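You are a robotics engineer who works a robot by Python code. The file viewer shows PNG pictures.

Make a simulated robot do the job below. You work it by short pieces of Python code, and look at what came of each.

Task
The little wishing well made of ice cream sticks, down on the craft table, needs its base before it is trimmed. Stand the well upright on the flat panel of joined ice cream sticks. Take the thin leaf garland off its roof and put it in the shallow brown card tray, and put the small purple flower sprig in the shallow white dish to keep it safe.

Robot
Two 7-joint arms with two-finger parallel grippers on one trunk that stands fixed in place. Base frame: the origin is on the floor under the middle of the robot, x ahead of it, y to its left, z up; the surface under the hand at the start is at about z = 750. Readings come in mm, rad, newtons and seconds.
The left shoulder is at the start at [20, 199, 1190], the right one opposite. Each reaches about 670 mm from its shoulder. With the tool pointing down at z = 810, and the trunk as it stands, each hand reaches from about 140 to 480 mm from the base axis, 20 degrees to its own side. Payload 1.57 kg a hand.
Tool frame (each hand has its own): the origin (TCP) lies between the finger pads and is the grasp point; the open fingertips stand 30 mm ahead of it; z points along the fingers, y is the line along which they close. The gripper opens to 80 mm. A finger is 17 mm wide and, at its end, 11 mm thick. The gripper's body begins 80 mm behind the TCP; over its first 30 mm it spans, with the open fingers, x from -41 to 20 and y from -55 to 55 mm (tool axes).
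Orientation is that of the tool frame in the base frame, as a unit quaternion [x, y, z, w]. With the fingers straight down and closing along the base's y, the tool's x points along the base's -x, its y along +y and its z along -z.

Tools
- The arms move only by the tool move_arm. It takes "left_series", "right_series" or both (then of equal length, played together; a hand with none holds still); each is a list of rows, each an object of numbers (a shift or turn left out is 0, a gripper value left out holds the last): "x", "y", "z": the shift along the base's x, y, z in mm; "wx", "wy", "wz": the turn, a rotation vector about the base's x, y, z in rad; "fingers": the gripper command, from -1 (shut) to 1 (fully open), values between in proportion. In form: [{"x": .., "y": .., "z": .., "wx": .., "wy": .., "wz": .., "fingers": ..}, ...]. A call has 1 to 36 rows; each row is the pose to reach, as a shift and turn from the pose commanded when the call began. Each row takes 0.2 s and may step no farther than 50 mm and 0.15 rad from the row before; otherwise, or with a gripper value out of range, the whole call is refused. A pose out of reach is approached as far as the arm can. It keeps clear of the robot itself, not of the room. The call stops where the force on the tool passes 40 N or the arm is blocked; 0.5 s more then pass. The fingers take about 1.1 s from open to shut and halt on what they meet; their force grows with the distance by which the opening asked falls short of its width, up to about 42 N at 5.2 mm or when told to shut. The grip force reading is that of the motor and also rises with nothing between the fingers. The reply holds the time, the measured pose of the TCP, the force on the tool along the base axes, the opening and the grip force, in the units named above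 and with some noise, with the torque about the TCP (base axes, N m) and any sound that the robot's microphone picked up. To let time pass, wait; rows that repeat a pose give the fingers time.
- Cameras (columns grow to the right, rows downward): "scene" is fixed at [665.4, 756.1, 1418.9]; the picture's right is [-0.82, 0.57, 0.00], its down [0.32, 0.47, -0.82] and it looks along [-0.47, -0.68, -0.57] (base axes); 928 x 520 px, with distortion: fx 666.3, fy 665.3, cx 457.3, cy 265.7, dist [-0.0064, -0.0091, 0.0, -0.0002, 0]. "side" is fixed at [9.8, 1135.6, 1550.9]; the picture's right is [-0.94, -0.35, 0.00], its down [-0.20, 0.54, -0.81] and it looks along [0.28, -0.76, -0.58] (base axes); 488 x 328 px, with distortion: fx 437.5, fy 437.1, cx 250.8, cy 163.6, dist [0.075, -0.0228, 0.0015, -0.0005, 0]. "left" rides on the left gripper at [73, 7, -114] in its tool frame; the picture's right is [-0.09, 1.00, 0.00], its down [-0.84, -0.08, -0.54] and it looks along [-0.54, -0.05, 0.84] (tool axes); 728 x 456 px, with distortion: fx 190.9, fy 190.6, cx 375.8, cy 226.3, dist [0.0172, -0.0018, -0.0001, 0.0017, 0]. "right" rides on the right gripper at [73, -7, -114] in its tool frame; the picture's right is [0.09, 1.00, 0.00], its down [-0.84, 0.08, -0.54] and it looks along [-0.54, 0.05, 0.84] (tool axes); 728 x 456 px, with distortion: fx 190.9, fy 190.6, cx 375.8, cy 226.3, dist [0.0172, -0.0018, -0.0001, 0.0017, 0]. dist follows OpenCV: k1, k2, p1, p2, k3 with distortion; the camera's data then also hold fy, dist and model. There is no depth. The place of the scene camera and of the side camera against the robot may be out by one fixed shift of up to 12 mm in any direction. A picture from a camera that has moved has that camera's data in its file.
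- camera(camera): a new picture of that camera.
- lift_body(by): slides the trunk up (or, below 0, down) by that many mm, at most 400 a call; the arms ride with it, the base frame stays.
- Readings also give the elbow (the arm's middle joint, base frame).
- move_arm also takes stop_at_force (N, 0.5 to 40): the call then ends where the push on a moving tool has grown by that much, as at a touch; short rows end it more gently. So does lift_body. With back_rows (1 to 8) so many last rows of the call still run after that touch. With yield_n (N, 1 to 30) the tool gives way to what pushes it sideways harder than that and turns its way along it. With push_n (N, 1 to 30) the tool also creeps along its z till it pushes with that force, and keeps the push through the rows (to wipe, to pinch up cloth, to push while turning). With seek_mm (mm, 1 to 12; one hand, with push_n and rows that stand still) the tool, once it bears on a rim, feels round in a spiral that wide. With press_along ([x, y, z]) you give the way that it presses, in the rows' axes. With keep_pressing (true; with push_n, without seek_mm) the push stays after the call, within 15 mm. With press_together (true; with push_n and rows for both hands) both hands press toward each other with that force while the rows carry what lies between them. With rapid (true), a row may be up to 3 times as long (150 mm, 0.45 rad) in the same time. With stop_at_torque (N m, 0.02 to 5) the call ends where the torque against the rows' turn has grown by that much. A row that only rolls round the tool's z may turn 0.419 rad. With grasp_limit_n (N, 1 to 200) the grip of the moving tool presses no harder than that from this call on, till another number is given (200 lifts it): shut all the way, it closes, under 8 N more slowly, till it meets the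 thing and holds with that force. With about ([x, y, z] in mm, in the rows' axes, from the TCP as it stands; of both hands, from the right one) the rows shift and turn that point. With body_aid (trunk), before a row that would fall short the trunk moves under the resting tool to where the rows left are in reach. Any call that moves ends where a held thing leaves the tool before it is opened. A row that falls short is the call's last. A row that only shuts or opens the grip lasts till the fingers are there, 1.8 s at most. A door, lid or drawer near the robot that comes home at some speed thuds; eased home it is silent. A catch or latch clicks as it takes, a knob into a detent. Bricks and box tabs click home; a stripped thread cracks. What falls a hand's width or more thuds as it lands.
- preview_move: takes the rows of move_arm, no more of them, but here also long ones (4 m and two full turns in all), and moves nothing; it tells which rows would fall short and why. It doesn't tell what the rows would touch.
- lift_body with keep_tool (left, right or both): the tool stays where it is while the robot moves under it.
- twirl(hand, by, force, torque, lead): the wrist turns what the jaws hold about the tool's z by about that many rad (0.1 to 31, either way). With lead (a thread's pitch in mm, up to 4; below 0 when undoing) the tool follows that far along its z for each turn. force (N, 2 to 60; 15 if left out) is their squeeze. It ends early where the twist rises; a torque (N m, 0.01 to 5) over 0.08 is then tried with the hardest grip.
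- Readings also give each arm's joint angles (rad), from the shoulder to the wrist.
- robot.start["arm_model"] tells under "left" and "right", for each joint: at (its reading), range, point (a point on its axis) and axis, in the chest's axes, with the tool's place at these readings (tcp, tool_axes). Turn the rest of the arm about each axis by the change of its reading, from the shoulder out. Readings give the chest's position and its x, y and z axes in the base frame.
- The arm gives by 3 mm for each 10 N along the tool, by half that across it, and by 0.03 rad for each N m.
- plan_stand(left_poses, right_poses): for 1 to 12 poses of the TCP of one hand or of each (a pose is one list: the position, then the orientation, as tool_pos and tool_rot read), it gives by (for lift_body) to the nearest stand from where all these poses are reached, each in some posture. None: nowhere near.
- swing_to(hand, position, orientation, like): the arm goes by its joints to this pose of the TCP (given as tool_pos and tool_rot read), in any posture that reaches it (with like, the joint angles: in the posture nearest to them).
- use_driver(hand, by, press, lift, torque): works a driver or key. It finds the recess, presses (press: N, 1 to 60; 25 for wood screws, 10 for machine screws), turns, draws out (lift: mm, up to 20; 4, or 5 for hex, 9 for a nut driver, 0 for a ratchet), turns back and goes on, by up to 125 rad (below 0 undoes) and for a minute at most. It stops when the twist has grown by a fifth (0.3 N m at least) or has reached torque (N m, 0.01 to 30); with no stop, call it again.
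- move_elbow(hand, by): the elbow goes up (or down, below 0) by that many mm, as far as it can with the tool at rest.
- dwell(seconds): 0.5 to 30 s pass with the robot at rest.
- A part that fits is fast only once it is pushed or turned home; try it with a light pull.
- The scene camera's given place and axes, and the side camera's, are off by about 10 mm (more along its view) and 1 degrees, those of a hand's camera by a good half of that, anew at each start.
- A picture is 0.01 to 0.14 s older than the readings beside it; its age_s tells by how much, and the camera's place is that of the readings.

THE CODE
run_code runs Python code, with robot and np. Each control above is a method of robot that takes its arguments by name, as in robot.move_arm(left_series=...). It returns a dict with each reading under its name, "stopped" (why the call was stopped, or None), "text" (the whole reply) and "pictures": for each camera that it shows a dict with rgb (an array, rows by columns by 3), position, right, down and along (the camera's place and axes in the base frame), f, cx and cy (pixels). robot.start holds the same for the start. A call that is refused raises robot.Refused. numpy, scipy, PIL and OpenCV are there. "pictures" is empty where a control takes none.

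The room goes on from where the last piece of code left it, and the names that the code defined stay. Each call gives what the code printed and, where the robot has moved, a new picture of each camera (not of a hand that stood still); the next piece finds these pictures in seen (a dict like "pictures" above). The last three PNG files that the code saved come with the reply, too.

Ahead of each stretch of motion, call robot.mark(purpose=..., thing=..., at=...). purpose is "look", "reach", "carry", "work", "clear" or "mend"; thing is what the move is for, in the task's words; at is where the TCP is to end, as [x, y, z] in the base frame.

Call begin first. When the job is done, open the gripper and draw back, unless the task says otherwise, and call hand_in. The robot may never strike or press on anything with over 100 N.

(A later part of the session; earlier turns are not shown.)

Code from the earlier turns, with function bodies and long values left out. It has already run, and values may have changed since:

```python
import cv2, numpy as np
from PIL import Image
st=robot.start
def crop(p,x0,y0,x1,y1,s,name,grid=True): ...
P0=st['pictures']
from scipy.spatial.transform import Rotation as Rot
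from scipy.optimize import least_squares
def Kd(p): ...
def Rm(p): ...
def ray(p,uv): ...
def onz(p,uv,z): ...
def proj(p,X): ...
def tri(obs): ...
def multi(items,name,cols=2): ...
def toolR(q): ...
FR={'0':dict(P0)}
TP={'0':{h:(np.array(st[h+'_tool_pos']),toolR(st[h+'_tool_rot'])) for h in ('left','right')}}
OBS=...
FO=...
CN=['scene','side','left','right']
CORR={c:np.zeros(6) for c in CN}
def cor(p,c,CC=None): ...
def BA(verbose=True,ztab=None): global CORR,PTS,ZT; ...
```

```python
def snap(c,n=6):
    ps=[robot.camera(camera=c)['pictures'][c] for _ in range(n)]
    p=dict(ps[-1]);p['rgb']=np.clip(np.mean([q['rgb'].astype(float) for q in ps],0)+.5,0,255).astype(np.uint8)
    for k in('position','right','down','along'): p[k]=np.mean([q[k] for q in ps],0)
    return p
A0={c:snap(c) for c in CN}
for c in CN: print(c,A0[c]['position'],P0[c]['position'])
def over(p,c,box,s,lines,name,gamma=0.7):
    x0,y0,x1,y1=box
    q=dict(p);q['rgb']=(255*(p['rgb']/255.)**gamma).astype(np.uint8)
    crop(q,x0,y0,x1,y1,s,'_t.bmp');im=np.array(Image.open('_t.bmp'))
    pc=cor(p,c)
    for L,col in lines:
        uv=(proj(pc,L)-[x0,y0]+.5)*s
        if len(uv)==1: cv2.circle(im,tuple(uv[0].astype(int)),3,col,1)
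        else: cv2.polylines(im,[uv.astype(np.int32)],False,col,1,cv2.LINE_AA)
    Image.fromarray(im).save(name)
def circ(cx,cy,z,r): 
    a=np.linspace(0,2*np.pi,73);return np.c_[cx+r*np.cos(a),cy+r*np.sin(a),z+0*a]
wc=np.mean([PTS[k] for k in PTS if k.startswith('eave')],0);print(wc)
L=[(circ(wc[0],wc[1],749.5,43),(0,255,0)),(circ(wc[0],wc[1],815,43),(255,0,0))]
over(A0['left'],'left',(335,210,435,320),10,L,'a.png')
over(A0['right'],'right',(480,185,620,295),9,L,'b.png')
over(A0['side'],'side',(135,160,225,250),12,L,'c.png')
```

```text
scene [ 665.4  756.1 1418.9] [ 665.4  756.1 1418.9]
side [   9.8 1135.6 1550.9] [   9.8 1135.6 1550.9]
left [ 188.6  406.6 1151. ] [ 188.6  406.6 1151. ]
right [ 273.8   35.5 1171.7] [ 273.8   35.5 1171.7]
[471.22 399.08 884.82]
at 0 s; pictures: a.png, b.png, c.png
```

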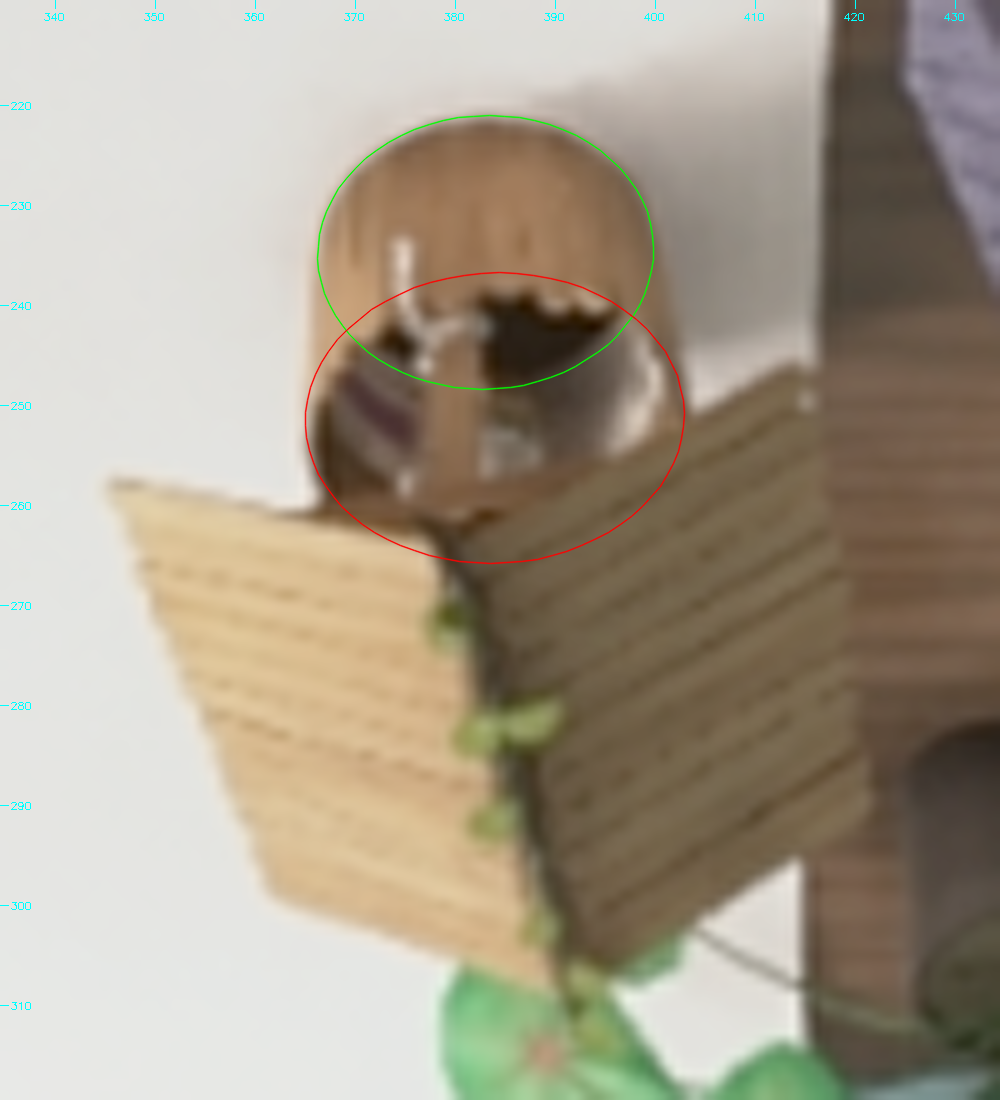

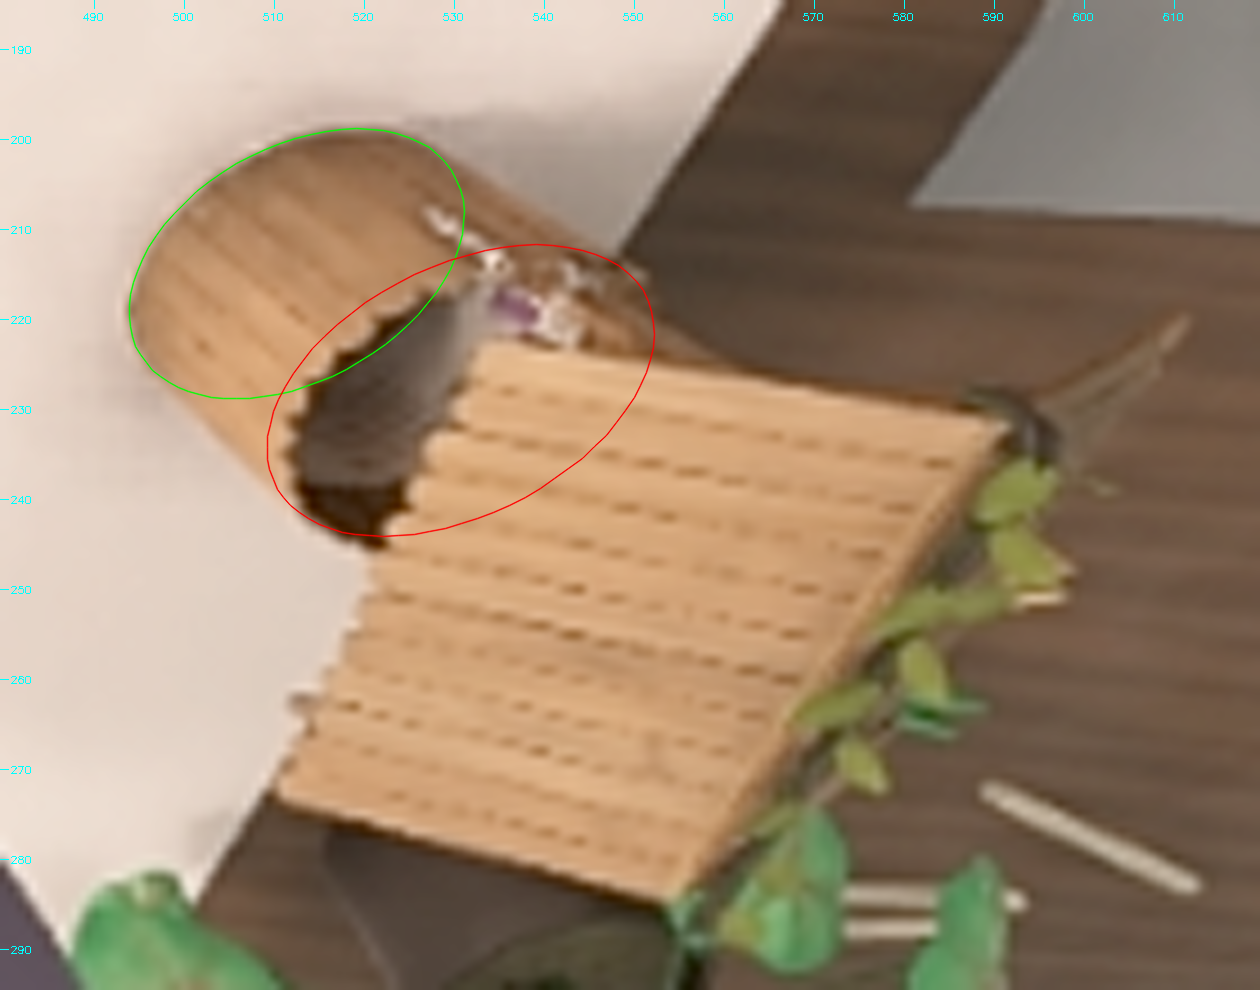

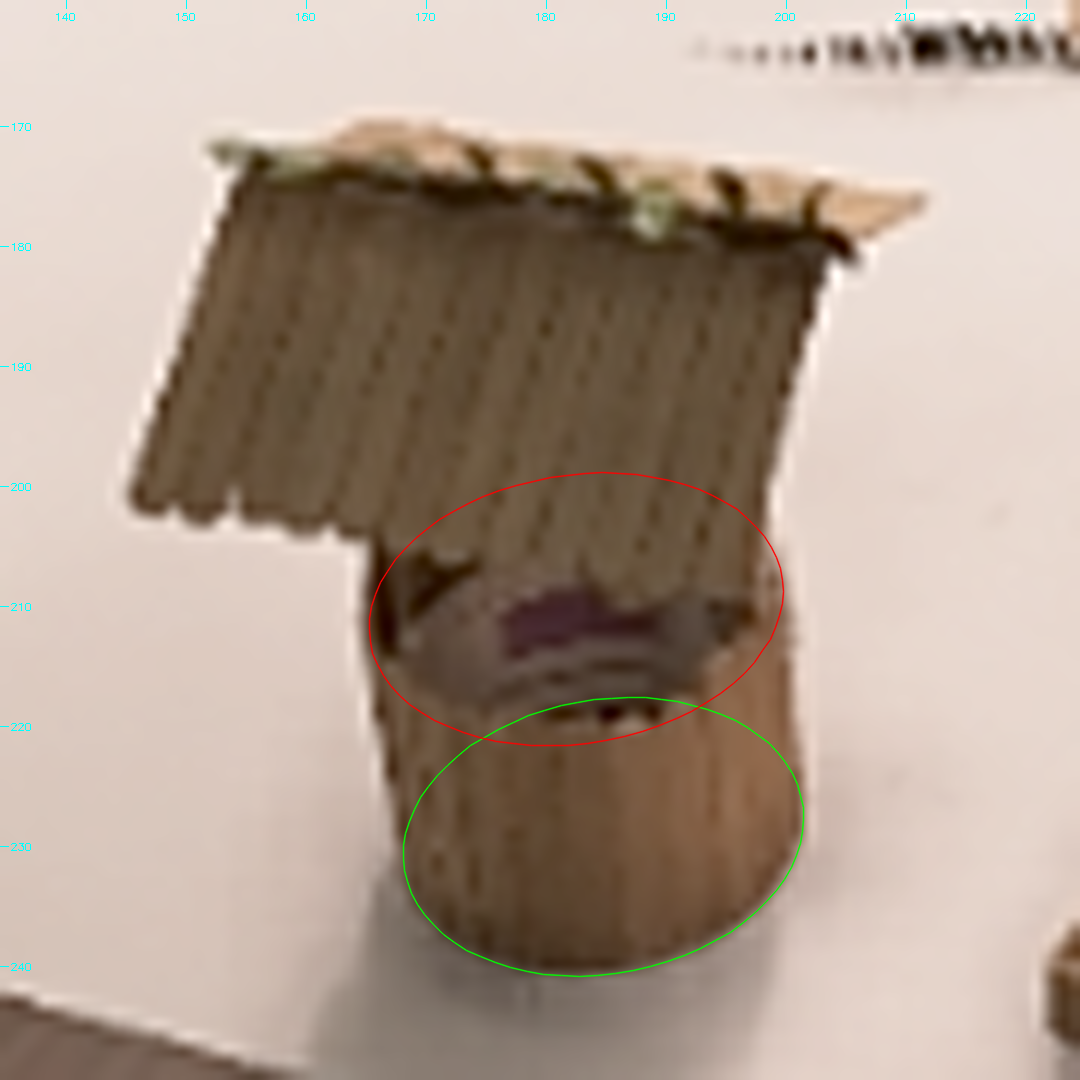

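```python
C0={c:cor(P0[c],c) for c in CN}
for n,l,r in [('cr_tip',(375,233.5),(527,208)),('cr_bend',(375.5,241),(533,212)),('cr2',(377,246),(535,214)),('axle',(381,242),(544,215)),('ax2',(375,258),(542,221))]:
    print(n,tri([(C0['left'],l),(C0['right'],r)]))
d1=(PTS['eave_rf']-PTS['eave_rn'])+(PTS['eave_lf']-PTS['eave_ln']);d2=(PTS['eave_ln']-PTS['eave_rn'])+(PTS['eave_lf']-PTS['eave_rf'])
print(np.degrees(np.arctan2(d1[1],d1[0])),np.degrees(np.arctan2(d2[1],d2[0]))-90)
Rdown=Rot.from_quat([0,1,0,0])
def ori(yaw,pitch):  # pitch: degrees below horizontal, yaw about z
    return Rot.from_euler('z',yaw,degrees=True)*Rot.from_euler('y',-(90-pitch),degrees=True)*Rdown
print(ori(7.5,35).as_matrix())
CMD={h:[np.array(st[h+'_tool_pos'],float),Rot.from_quat(st[h+'_tool_rot'])] for h in('left','right')}
def row(h,p,R,f=None):
    d=np.array(p,float)-CMD[h][0];w=(R*CMD[h][1].inv()).as_rotvec()
    r=dict(x=float(d[0]),y=float(d[1]),z=float(d[2]),wx=float(w[0]),wy=float(w[1]),wz=float(w[2]))
    if f is not None:r['fingers']=float(f)
    return r
def u(y): return np.array([np.cos(np.radians(y)),np.sin(np.radians(y)),0])
pc=np.mean([PTS[k] for k in PTS if k.startswith('pan_')],0);print(pc)
for pitch in (30,40):
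  for yaw2 in (0,-20,-40):
    R1=ori(7.5,pitch);R2=ori(yaw2,pitch)
    g=np.r_[wc[:2],862]-42*u(7.5)-R1.apply([0,0,15]);g2=np.r_[pc[:2],865]-42*u(yaw2)-R2.apply([0,0,15])
    rows=[row('left',g-R1.apply([0,0,80]),R1),row('left',g,R1),row('left',g+[0,0,40],R1),row('left',g2+[0,0,40],R2),row('left',g2,R2),row('left',g2-R2.apply([0,0,60]),R2)]
    print(pitch,yaw2,robot.preview_move(left_series=rows)['text'])
```

```text
cr_tip (array([429.83, 382.16, 797.66]), [array([-0. , -0.1]), array([0. , 0.1])])
cr_bend (array([431.82, 382.31, 818.33]), [array([-0.4, -1.4]), array([0.3, 1.5])])
cr2 (array([435.81, 384.18, 825.9 ]), [array([-0.9, -2.8]), array([0.7, 3. ])])
axle (array([429.08, 394.75, 830.12]), [array([-0.1, -0.5]), array([0.1, 0.5])])
ax2 (array([438.42, 378.85, 855.99]), [array([-1.4, -4.4]), array([1.5, 4.6])])
7.898149716767088 7.581101382750489
[[-0.57 -0.13  0.81]
 [-0.07  0.99  0.11]
 [-0.82  0.   -0.57]]
[290.8  220.11 752.4 ]
30 0 left hand would fall short: row 4, 6 (row 4: joint 4 at its end (1 is at the shoulder); short by 47.0 mm and 0.017 rad; the last pose is in reach with the trunk moved by 50.0 mm; with body_aid the robot looks for a place from which the rows are in reach)
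30 -20 every row is in reach
30 -40 every row is in reach
40 0 left hand would fall short: row 4, 5, 6 (row 4: joint 4 at its end (1 is at the shoulder); short by 76.0 mm and 0.052 rad; the last pose is in reach with the trunk moved by 50.0 mm; with body_aid the robot looks for a place from which the rows are in reach)
40 -20 left hand would fall short: row 4, 6 (row 4: joint 4 at its end (1 is at the shoulder); short by 22.0 mm and 0.035 rad; the last pose is in reach with the trunk moved by 50.0 mm; with body_aid the robot looks for a place from which the rows are in reach)
40 -40 every row is in reach
at 0 s; pictures: scene, side
```

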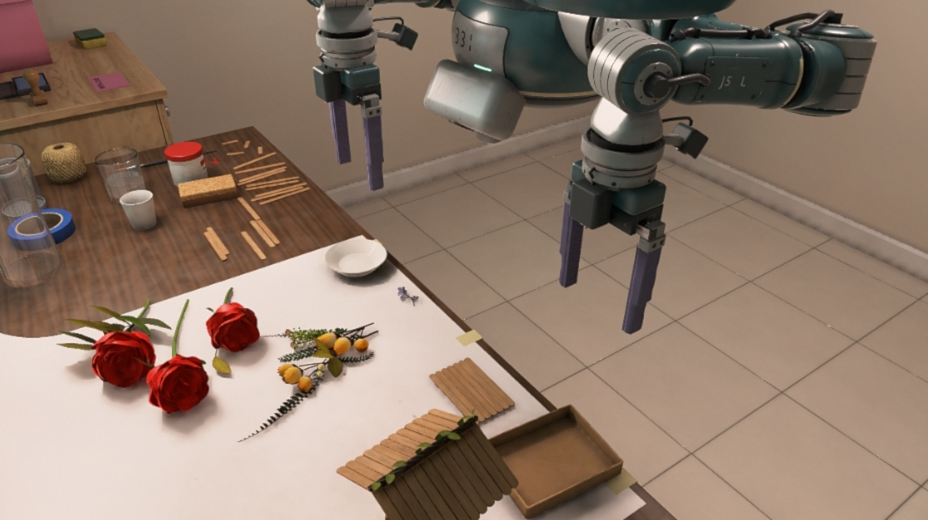

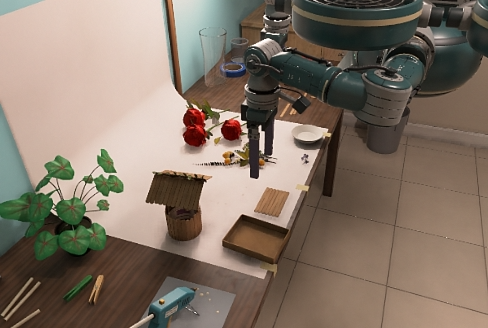

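```python
from scipy.spatial.transform import Slerp
from scipy.interpolate import PchipInterpolator
FING={'left':1.0,'right':1.0}
def fo(mm): return mm/40-1
def path(h,wps,vmax=35,wmax=0.12,nmin=2):
    """wps: list of (pos,Rot,finger or None); smooth, eased rows through them"""
    P=[CMD[h][0]]+[np.array(w[0],float) for w in wps];Rs=[CMD[h][1]]+[w[1] for w in wps];F=[FING[h]]
    for w in wps:F.append(F[-1] if w[2] is None else w[2])
    usef=any(w[2] is not None for w in wps)
    s=np.r_[0,np.cumsum([max(np.linalg.norm(P[i+1]-P[i])/vmax,(Rs[i+1]*Rs[i].inv()).magnitude()/wmax,1e-3) for i in range(len(wps))])]
    ip=PchipInterpolator(s,np.array(P));sl=Slerp(s,Rot.concatenate(Rs))
    for n in range(max(nmin,int(np.ceil(s[-1]))),80):
        t=(np.arange(n)+.5);k=min(3,n/2);v=np.minimum(1,np.minimum(t,n-t)/k);q=np.clip(np.cumsum(v)/v.sum()*s[-1],0,s[-1])
        pp=np.vstack([P[0],ip(q)]);rr=Rot.concatenate([Rs[0],sl(q)])
        if np.linalg.norm(np.diff(pp,axis=0),axis=1).max()<=min(48,vmax*1.15) and (rr[1:]*rr[:-1].inv()).magnitude().max()<=min(.145,wmax*1.15):break
    return [row(h,pp[i+1],rr[i+1],np.interp(q[i],s,F) if usef else None) for i in range(n)],(P[-1],Rs[-1],F[-1])
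def go(h,wps,vmax=35,wmax=0.12,hold=0,nmin=2,check=True,**kw):
    global last
    rows,end=path(h,wps,vmax,wmax,nmin);rows+= [dict(rows[-1])]*hold
    if check:
        t=robot.preview_move(**{h+'_series':rows})['text']
        if 'every row is in reach' not in t: print('NOT MOVED',t);raise RuntimeError(t)
    last=robot.move_arm(**{h+'_series':rows},**kw)
    if last['stopped']: CMD[h]=[np.array(last[h+'_tool_pos'],float),Rot.from_quat(last[h+'_tool_rot'])]
    else: CMD[h]=[end[0],end[1]]
    FING[h]=end[2]
    print(len(rows),'rows; target',end[0]);print('\n'.join(l for l in last['text'].split('\n') if not l.startswith('right' if h=='left' else 'left') and not l.startswith('chest axes')))
    return last
def keep(name,r,cams,n=4):
    FR[name]={c:snap(c,n) for c in cams}
    TP[name]={h:(np.array(r[h+'_tool_pos']),toolR(r[h+'_tool_rot'])) for h in('left','right')}
YAW=7.7
R1=ori(YAW,30);post=np.r_[wc[:2],862]-42*u(YAW)
pre=post-R1.apply([0,0,90])
robot.mark(purpose='reach',thing='wishing well (near post)',at=pre.tolist())
r=go('left',[(pre,R1,fo(44))])
keep('1',r,['left','scene','side'])
over(FR['1']['left'],'left',(290,90,470,290),6,[],'a.png')
```

```text
11 rows; target [352.36 383.01 907.  ]
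time: 2.8
left_tool_pos: [351.4, 382.1, 905.2]
left_tool_rot: [-0.058, 0.864, 0.035, 0.498]
left_contact_force: [-0.5, 0.2, 0.4]
left_torque: [0.0, 0.04, 0.01]
left_opening: 44.4
left_finger_force: 0.1
left_joint angles: [-0.419, 0.45, 0.433, 2.049, 0.572, -0.726, -0.003]
left_elbow: [-43.7, 311.2, 989.3]
left joints allow a turn about the tool's z of: [5.061, -2.618]
trunk travel left (down, up): [-565.0, 675.0]
chest position: [0.2, 0.3, 1190.2]
at 3 s; pictures: scene, left, side, a.png
```

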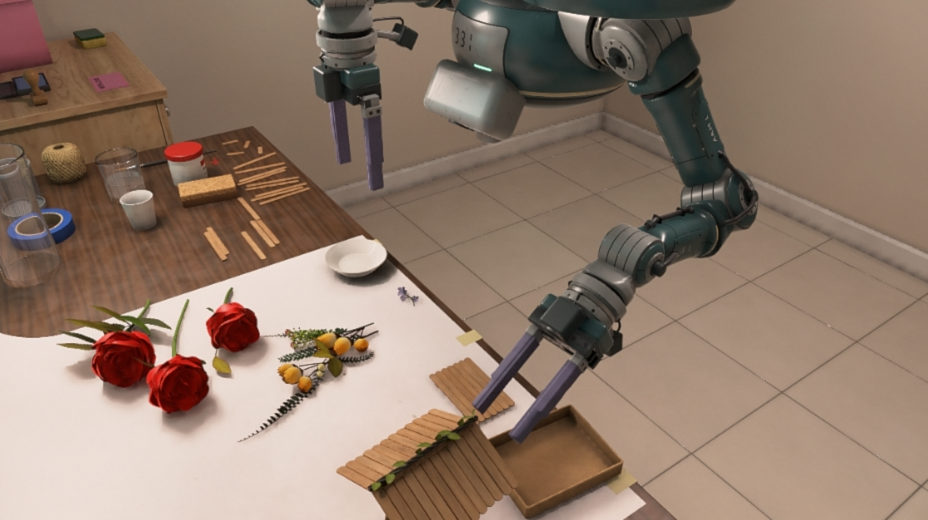

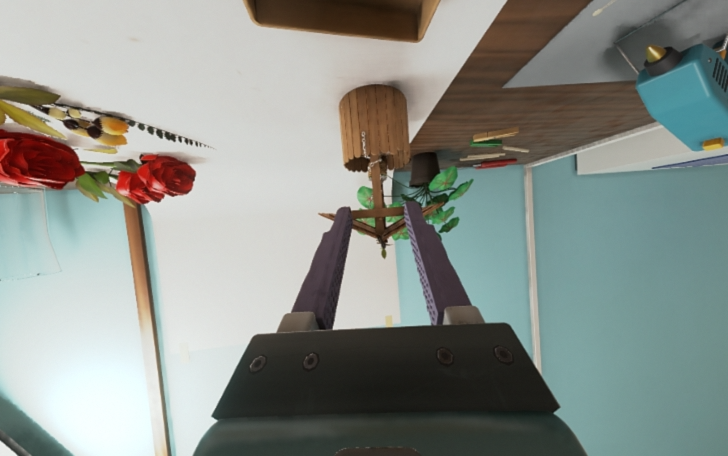

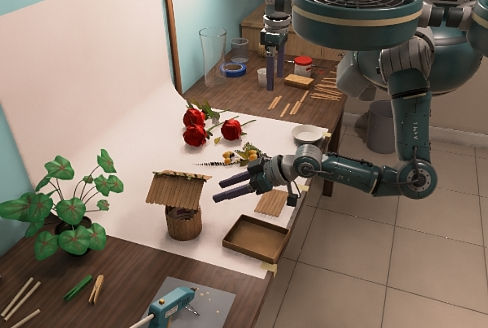

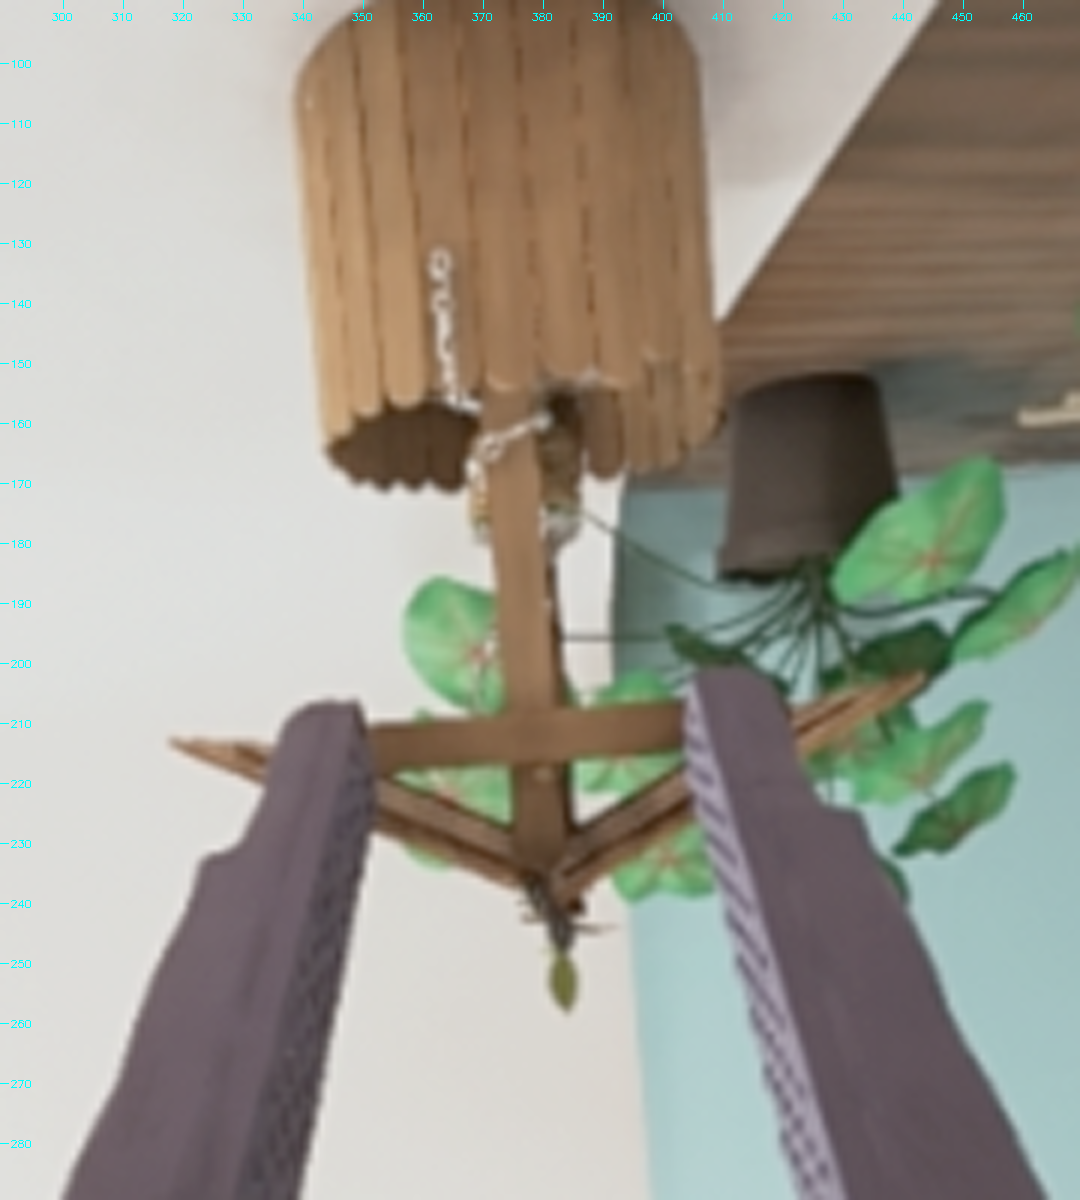

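```python
rr=robot.camera(camera='left');print(rr['text'])
print(FR['1']['left']['position'],TP['1']['left'][0]+TP['1']['left'][1]@[73,7,-114],P0['left']['position'],TP['0']['left'][0]+TP['0']['left'][1]@[73,7,-114])
OBS['eave_rn'][('1','left')]=(317.7,213);OBS['eave_ln'][('1','left')]=(443.5,202)
OBS['chain_tip']={('0','left'):(375,233.2),('0','right'):(526.7,207.6),('1','left'):(363,131)}
OBS['chain_x']={('0','left'):(382.5,241.7),('1','left'):(380.5,159.3)}
FO+=[('1','left','left',1,-1,22.2,(349.3,206)),('1','left','left',1,1,22.2,(404.7,201.3))]
BA()
def onplane(p,uv,P,n):
    o,v=ray(p,uv);return o+v*((np.array(P)-o)@n)/(v@n)
wc=np.mean([PTS[k] for k in PTS if k.startswith('eave')],0);print(wc)
c1=cor(FR['1']['left'],'left');n=u(YAW);t=u(YAW+90)
for nm,uv in dict(rim=(374,154.5),chain=(370,167),postL180=(371.3,181),postR180=(380,181),postL200=(373,202),postR200=(381.6,201),beam_lo=(378,208.3),beam_hi=(378.5,216.3),apex=(380.5,236)).items():
    X=onplane(c1,uv,wc-40*n,n);print(nm,X,((X-wc)@t).round(1))
L=[(circ(wc[0],wc[1],749.5,42.5),(0,255,0)),(circ(wc[0],wc[1],822,42),(255,0,0))]
over(FR['1']['left'],'left',(325,75,425,225),8,L,'a.png')
over(FR['1']['left'],'left',(345,195,415,265),14,[],'b.png')
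over(FR['1']['scene'],'scene',(350,385,540,510),7,[],'c.png',gamma=.55)
```

```text
taken
[217.3 371.5 899.1] [216.46 370.77 899.17] [ 188.6  406.6 1151. ] [ 189.99  406.95 1151.5 ]
pan_nr [257.2 164.2 753.8] [[-0.3, 0.1], [0.3, 0.2], [-0.2, -0.3], [0.2, 0.1]]
pan_nl [257.2 276.7 752.8] [[-0.1, -0.1], [0.0, 0.2], [0.1, -0.2], [0.1, 0.1]]
pan_fr [326.9 164.  754.3] [[0.0, -0.1], [-0.0, 0.1], [0.0, -0.3], [-0.4, 0.0]]
pan_fl [326.4 277.5 753.4] [[0.0, 0.1], [-0.1, -0.2], [-0.2, -0.1]]
T_tape2a [247.7 115.  750.3] [[-0.0, -0.0], [0.1, -0.0], [0.0, -0.1]]
T_tape2b [247.  137.7 750.3] [[-0.8, -0.2], [0.2, -0.2], [0.2, -0.1], [0.0, 0.3]]
T_tape2c [212.5 138.6 750.1] [[0.1, -0.6], [0.4, 0.2], [-0.2, 0.3]]
T_tape3b [246.  456.4 750.4] [[-0.2, 0.2], [-0.0, -0.3]]
T_tape3c [211.3 457.1 750.3] [[0.1, -0.1], [0.0, 0.2]]
T_pap_l [226.2 484.5 750.4] [[-0.0, 0.2], [-0.1, -0.0], [-0.2, -0.1], [0.0, 0.2]]
T_pap_r [ 229.1 -230.1  750.3] [[0.3, 0.8], [-0.3, -0.0], [0.0, 0.1], [-0.3, -0.1]]
tray_nr [208.6 329.9 769.8] [[-0.5, -0.2], [0.1, -0.2], [0.3, 0.4], [1.0, 0.8]]
tray_nl [218.7 436.7 771.6] [[0.7, 0.2], [-0.2, -0.5], [-0.2, 0.7], [-0.1, -0.9]]
tray_fl [356.5 423.3 772.8] [[0.6, 0.1], [-0.2, 0.1], [-0.3, 0.5], [0.1, -0.1]]
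tray_fr [345.  316.7 772.5] [[-0.1, 0.0], [0.2, -0.1], [-0.0, -0.3]]
stem_end [259.4  11.9 750.9] [[-0.1, -0.1], [0.1, 0.2], [0.0, -0.3]]
eave_rn [419.5 327.5 886.3] [[0.3, 1.7], [0.9, 0.4], [-0.6, 0.2], [-0.2, 0.1], [-1.2, 0.1]]
eave_rf [541.4 344.  887.7] [[0.0, 0.2], [-0.0, 0.2], [0.0, 0.2], [1.0, -0.0]]
eave_ln [401.3 456.3 885.5] [[-0.2, -0.1], [-0.2, -0.4], [0.3, -0.5], [-1.1, -0.8], [0.2, 0.1]]
eave_lf [524.1 473.3 887.7] [[0.0, -0.2], [-0.1, -0.2]]
ridge_n [407.2 391.5 919.1] [[-1.2, -0.0], [0.3, -0.5], [0.5, 0.2], [1.0, 0.3]]
ridge_f [532.9 407.  921.1] [[0.3, -0.1], [-0.7, 0.2], [0.2, 0.3], [-0.1, 0.2]]
chain_tip [429.9 382.8 800.1] [[-0.1, 0.1], [0.5, 0.4], [-0.2, -0.2]]
chain_x [430.5 399.8 831.5] [[0.5, -0.1], [-0.2, 0.0]]
0 left left 1 -1 [1.5 0.3]
0 left left -1 -1 [1.3 0.2]
0 left left 1 1 [-0.3  0.5]
0 left left -1 1 [ 0.3 -0.1]
0 right right 1 -1 [ 0.2 -0.2]
0 right right 1 1 [-0.4  0.1]
0 right right -1 1 [-0.4 -0.2]
0 scene left 1 -1 [0.2 0.2]
0 scene left -1 -1 [0.1 0. ]
0 scene left -1 1 [-0.2 -0.5]
0 scene right 1 -1 [ 0.1 -0.3]
0 scene right -1 -1 [ 0.3 -0.1]
0 side left 1 -1 [-0.4  0.1]
0 side left -1 -1 [-0.1  0.1]
1 left left 1 -1 [-0.3 -0.8]
1 left left 1 1 [-1.8 -0.4]
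{'scene': (array([ -5. ,  -1.5, -11.5]), array([-0.4 , -0.53,  0.03])), 'side': (array([-4.3, -9.2, 10.9]), array([0.16, 0.02, 0.46])), 'left': (array([-2.8, -3.6, -1.5]), array([-0.14,  0.42, -0.33])), 'right': (array([-0.1, -6.7, -5.3]), array([0.09, 0.25, 0.46]))} [750.3    7.77  29.46]
[471.61 400.29 886.79]
rim [432.18 393.41 825.3 ] -1.5
chain [432.92 387.93 838.6 ] -7.1
postL180 [432.89 388.17 854.21] -6.8
postR180 [431.58 397.85 855.04] 2.9
postL200 [432.87 388.26 877.86] -6.7
postR200 [431.56 397.96 877.52] 3.1
beam_lo [432.19 393.32 885.41] -1.6
beam_hi [432.21 393.19 894.51] -1.8
apex [432.13 393.74 917.13] -1.2
at 3 s; pictures: a.png, b.png, c.png
```

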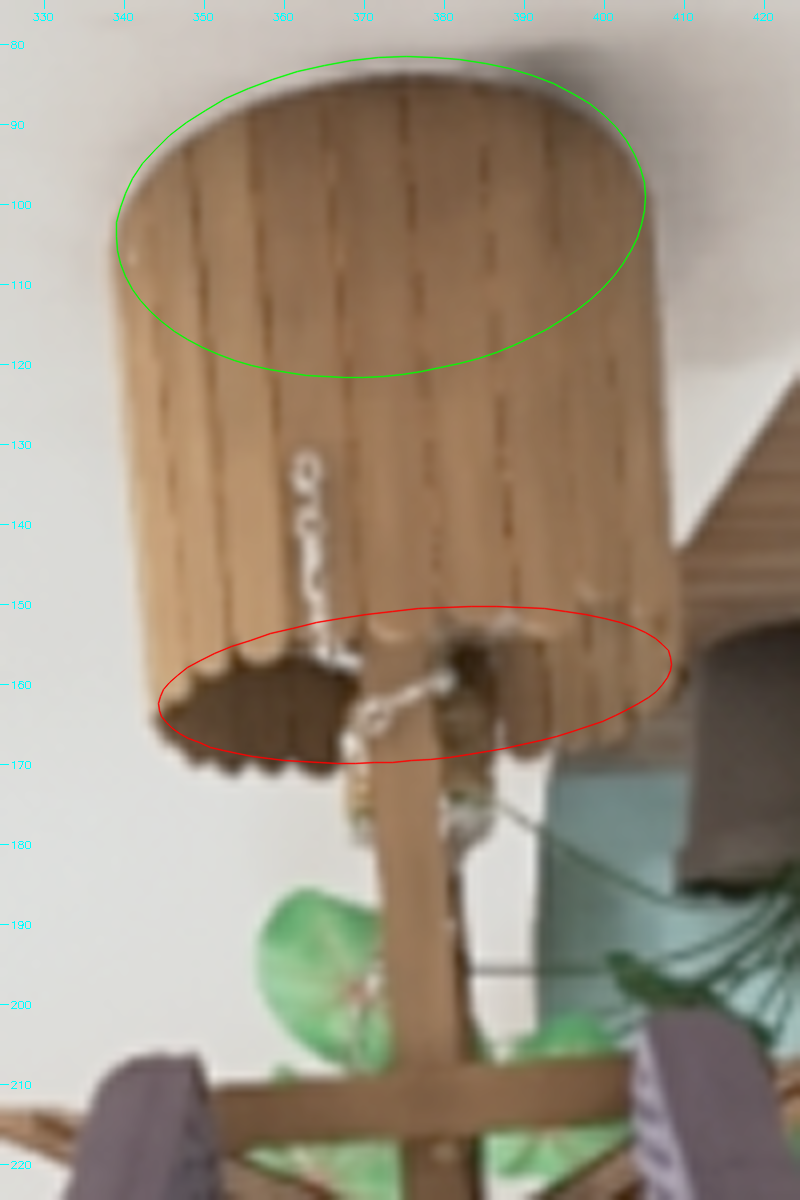

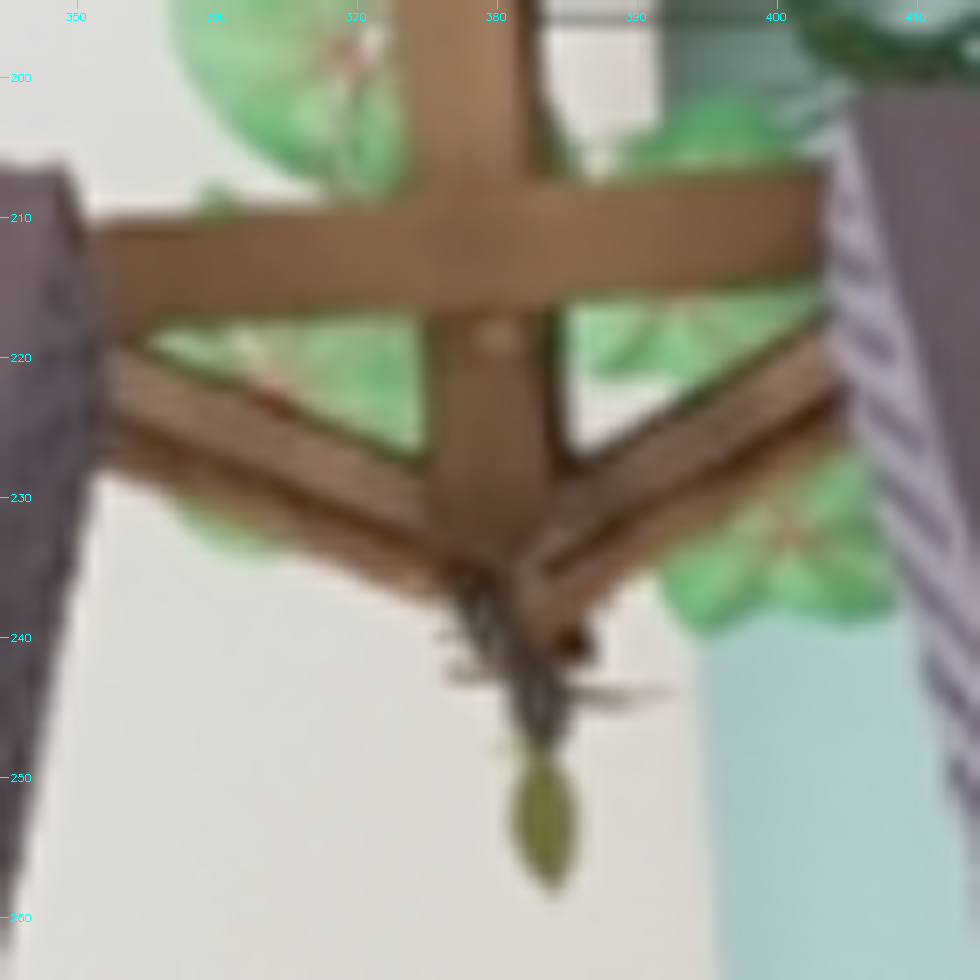

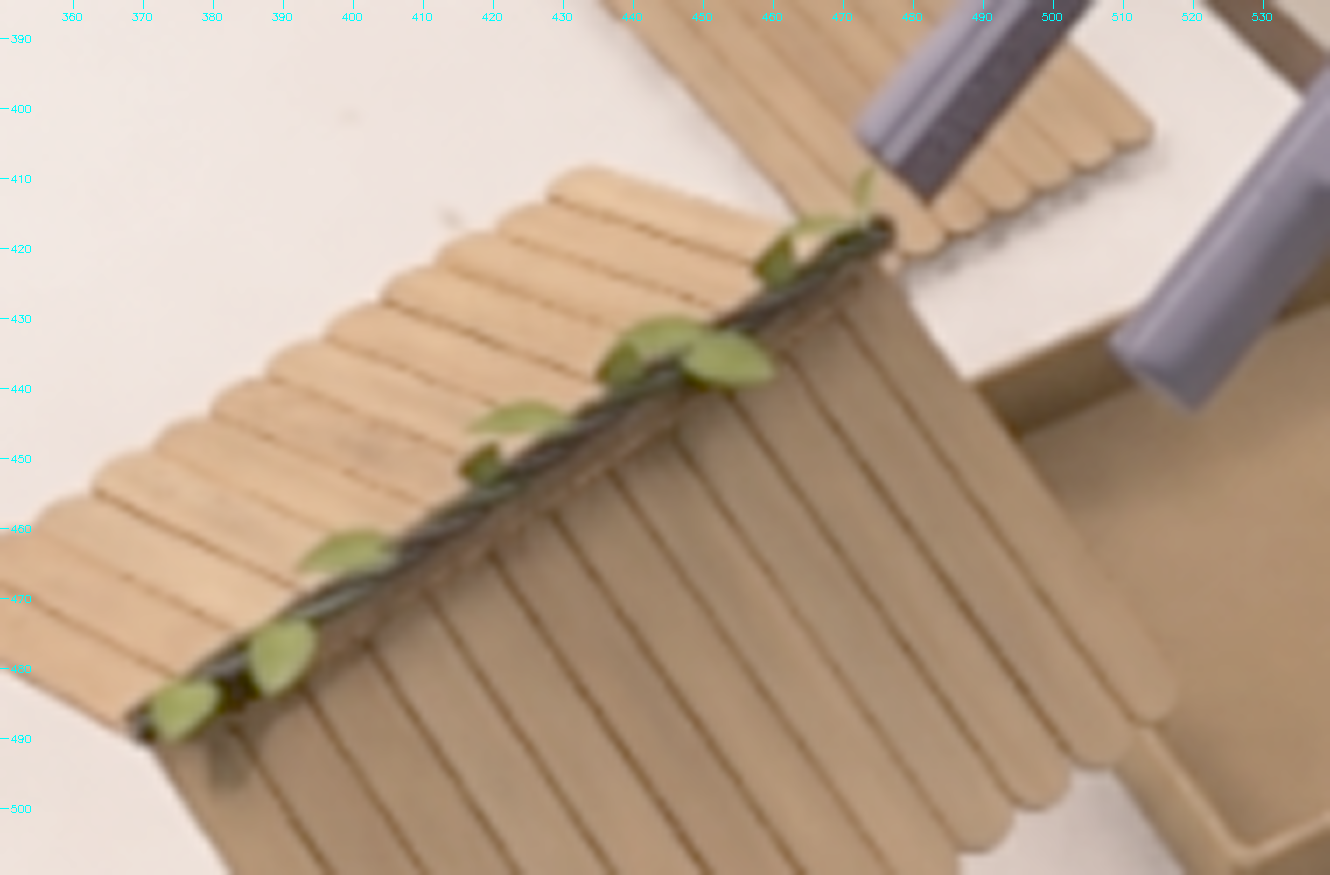

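```python
MOUNT={'left':(np.array([73.2,6.8,-113.7]),Rm(dict(right=[-.0918,.9958,0],down=[-.8361,-.0771,-.5431],along=[-.5408,-.0499,.8396]))),
       'right':(np.array([73.2,-6.8,-113.7]),Rm(dict(right=[.0918,.9958,0],down=[-.8361,.0771,-.5431],along=[-.5408,.0499,.8396])))}
def toolfromcam(p,h):
    R=Rm(p)@MOUNT[h][1].T;return np.array(p['position'])-R@MOUNT[h][0],R
def keep(name,r,cams,n=4):
    FR[name]={c:snap(c,n) for c in cams}
    TP[name]={h:(toolfromcam(FR[name][h],h) if h in cams else (np.array(r[h+'_tool_pos']),toolR(r[h+'_tool_rot']))) for h in('left','right')}
for f in FR:
    for h in('left','right'):
        if h in FR[f]: TP[f][h]=toolfromcam(FR[f][h],h);print(f,h,TP[f][h][0])
BA(False)
wc=np.mean([PTS[k] for k in PTS if k.startswith('eave')],0);print(wc)
c1=cor(FR['1']['left'],'left');c0=cor(FR['0']['left'],'left')
print('beam lower edge',onz(c0,(379,258.3),885))
pm=np.mean([onplane(c1,uv,wc-40*n,n) for uv in[(371.3,181),(380,181),(373,202),(381.6,201)]],0)
tp,Rp=TP['1']['left'];print('post',pm,'in tool',Rp.T@(pm-tp))
post=np.r_[pm[:2],862]
g1=post-R1.apply([0,0,13])
robot.mark(purpose='reach',thing='wishing well (near post)',at=g1.tolist())
r=go('left',[(g1,R1,fo(28))],vmax=14)
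keep('2',r,['left','scene','side'])
over(FR['2']['left'],'left',(300,120,460,270),7,[],'a.png')
print(TP['2']['left'][0])
```

```text
0 left [ 261.75  399.81 1037.26]
0 right [ 347.04   42.42 1058.04]
1 left [352.06 383.19 905.13]
{'scene': (array([ -4. ,  -1.5, -12.1]), array([-0.4 , -0.59, -0.11])), 'side': (array([-1.6, -8.7,  9.8]), array([ 0.15, -0.08,  0.37])), 'left': (array([-2.6, -4.3, -1.3]), array([-0.08,  0.4 , -0.42])), 'right': (array([ 0.1, -5.4, -4.9]), array([0.32, 0.26, 0.32]))} [749.88   7.89  29.38]
[470.89 400.5  885.95]
beam lower edge [426.18 391.01 885.  ]
post [431.52 393.16 865.37] in tool [-5.92 -1.13 89.21]
8 rows; target [420.36 391.65 868.5 ]
time: 5.0
left_tool_pos: [418.7, 392.0, 867.7]
left_tool_rot: [-0.058, 0.864, 0.034, 0.499]
left_contact_force: [-0.5, -0.5, -0.5]
left_torque: [0.01, 0.01, -0.01]
left_opening: 27.0
left_finger_force: 0.0
left_joint angles: [-0.106, 0.483, 0.239, 1.644, 0.559, -0.595, -0.073]
left_elbow: [21.2, 315.8, 980.5]
left joints allow a turn about the tool's z of: [5.061, -5.411]
trunk travel left (down, up): [-565.0, 675.0]
chest position: [0.2, 0.3, 1190.2]
[418.88 391.49 867.93]
at 5 s; pictures: scene, left, side, a.png
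```

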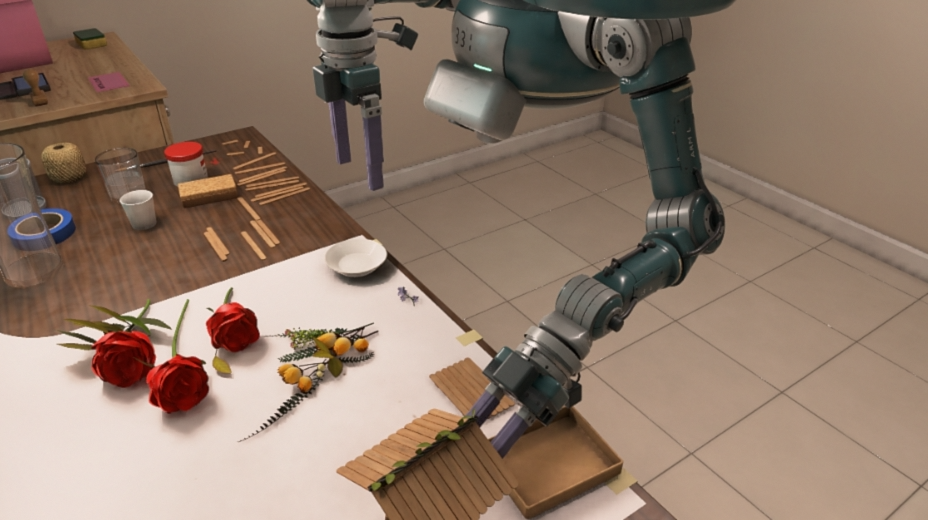

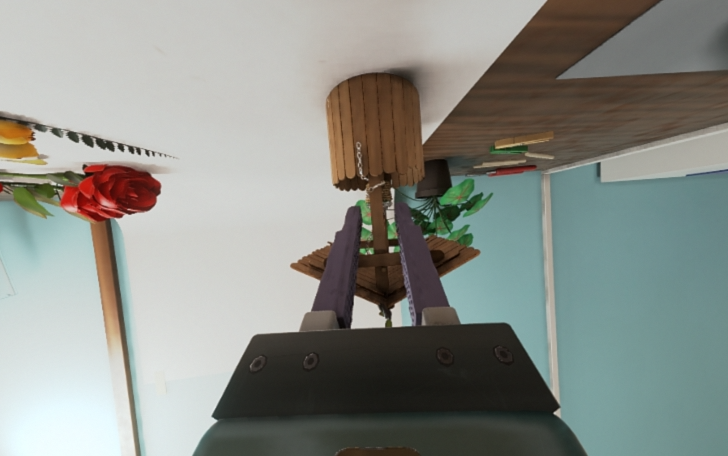

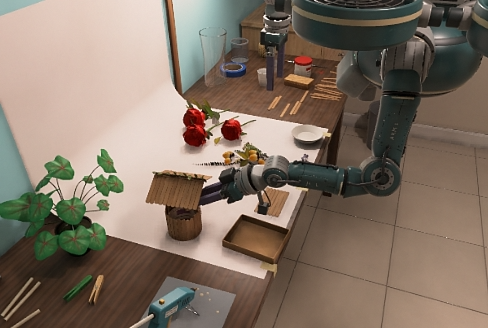

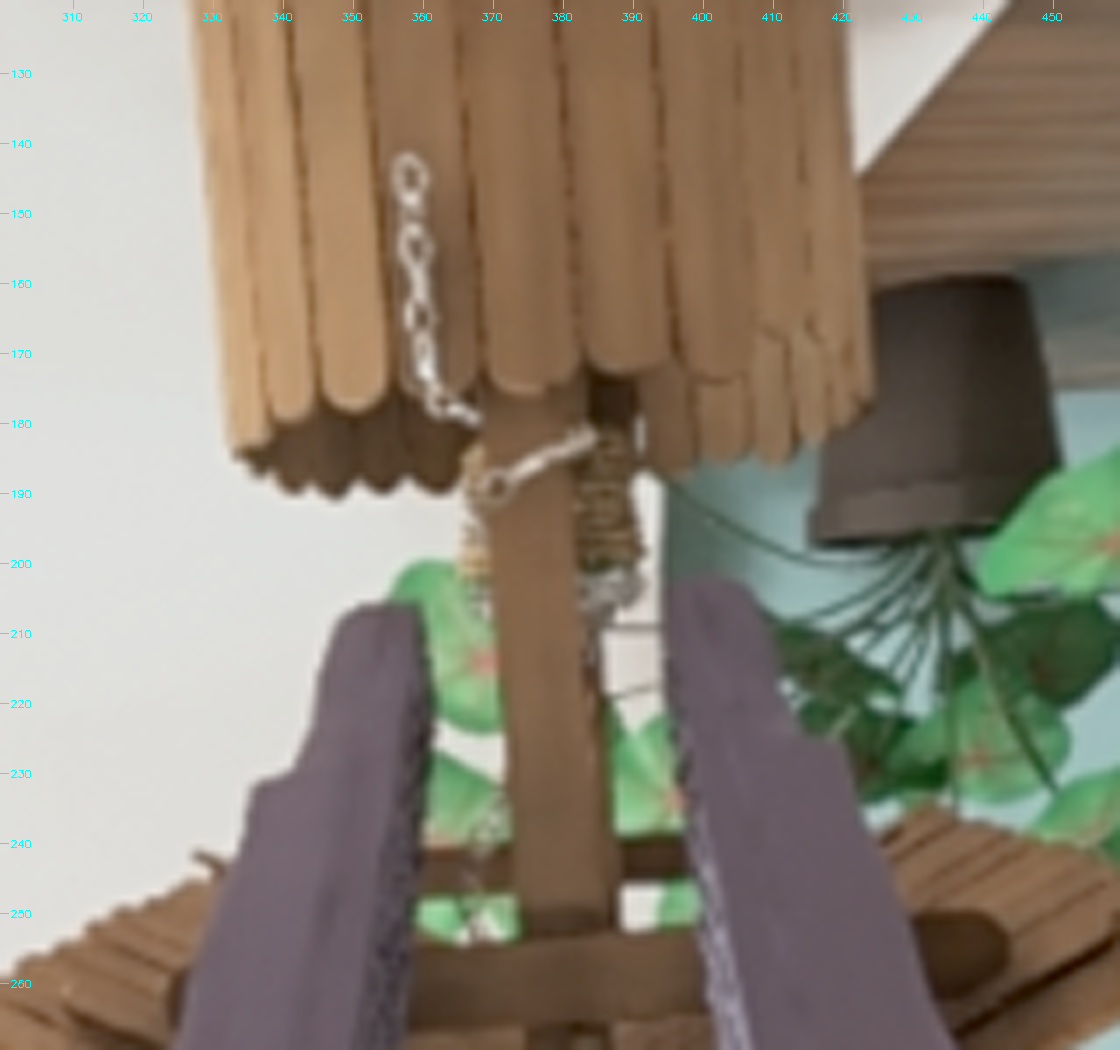

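```python
OBS['chain_tip'][('2','left')]=(358,141.7);OBS['chain_x'][('2','left')]=(384.3,182)
OBS['ring']={('1','left'):(371.2,164),('2','left'):(370.5,188.7)}
OBS['eave_rn'][('2','left')]=(290,266);OBS['eave_ln'][('2','left')]=(480.5,252)
FO+=[('2','left','left',1,-1,13.6,(359.7,205.7)),('2','left','left',1,1,13.6,(394.6,202.5))]
BA(False)
for k in('chain_tip','chain_x','ring','eave_rn','eave_ln','pan_nr','pan_fl'):print(k,PTS[k])
tp,Rp=TP['2']['left']
pz=(Rp.T@(np.r_[(PTS['ring'][:2]+PTS['chain_x'][:2])/2,862]-tp));print('post face in tool',pz)
assert 0<pz[2]<22
r=robot.move_arm(left_series=[{'fingers':-1}],grasp_limit_n=6);print(r['left_opening'],r['left_finger_force'],r['left_contact_force'],r['stopped'])
r=robot.move_arm(left_series=[{'fingers':-1}],grasp_limit_n=26);print(r['text']);FING['left']=-1
keep('3',r,['left','scene','side'])
wc=np.mean([PTS[k] for k in PTS if k.startswith('eave')],0);print(wc)
L=[(circ(wc[0],wc[1],ZT,42.5),(0,255,0)),(circ(wc[0],wc[1],824,42),(255,0,0))]
over(FR['3']['left'],'left',(280,60,490,335),4,L,'a.png')
over(FR['3']['scene'],'scene',(350,385,540,510),6,[],'c.png',gamma=.55)
```

```text
{'scene': (array([ -3.4,  -3.4, -12.4]), array([-0.53, -0.65,  0.03])), 'side': (array([-0.2, -8.3,  9.4]), array([ 0.19, -0.18,  0.53])), 'left': (array([-2.7, -4.9, -1.4]), array([-0.3 ,  0.43, -0.37])), 'right': (array([ 0.1, -5.8, -5. ]), array([0.15, 0.25, 0.34]))} [749.73   7.89  29.27]
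chain_tip [429.88 382.72 799.78]
chain_x [431.   400.31 830.62]
ring [432.96 389.59 834.76]
eave_rn [419.64 328.35 886.28]
eave_ln [401.07 456.13 884.98]
pan_nr [257.58 164.2  753.3 ]
pan_fl [326.63 277.58 753.09]
post face in tool [-1.62  1.67 14.61]
12.0 4.9 [0.3, 0.0, -0.2] None
time: 6.9
left_tool_pos: [418.5, 392.1, 867.2]
left_tool_rot: [-0.058, 0.864, 0.035, 0.498]
left_contact_force: [-1.4, 0.3, 0.9]
left_mean force: [0.26, -0.15, 0.09]
left_torque: [0.01, 0.05, 0.02]
left_opening: 10.2
left_finger_force: 17.5
left_joint angles: [-0.106, 0.483, 0.239, 1.642, 0.555, -0.595, -0.073]
left_elbow: [21.2, 315.8, 980.5]
right_tool_pos: [346.1, 42.2, 1058.1]
right_tool_rot: [0.0, 1.0, -0.001, 0.0]
right_contact_force: [0.5, 0.6, 1.1]
right_mean force: [0.13, -0.3, -0.4]
right_torque: [0.0, 0.02, 0.02]
right_opening: 80.1
right_finger_force: 0.0
right_joint angles: [1.656, -0.08, -1.346, 1.168, -1.578, 1.805, -1.885]
right_elbow: [253.7, -154.6, 1217.8]
left joints allow a turn about the tool's z of: [5.061, -5.411]
trunk travel left (down, up): [-565.0, 675.0]
chest position: [0.1, 0.2, 1190.1]
chest axes: [[1.0, 0.0, -0.0001], [0.0, 1.0, -0.0001], [0.0001, 0.0001, 1.0]]
[471.55 400.58 886.68]
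at 7 s; pictures: scene, left, side, a.png, c.png
```

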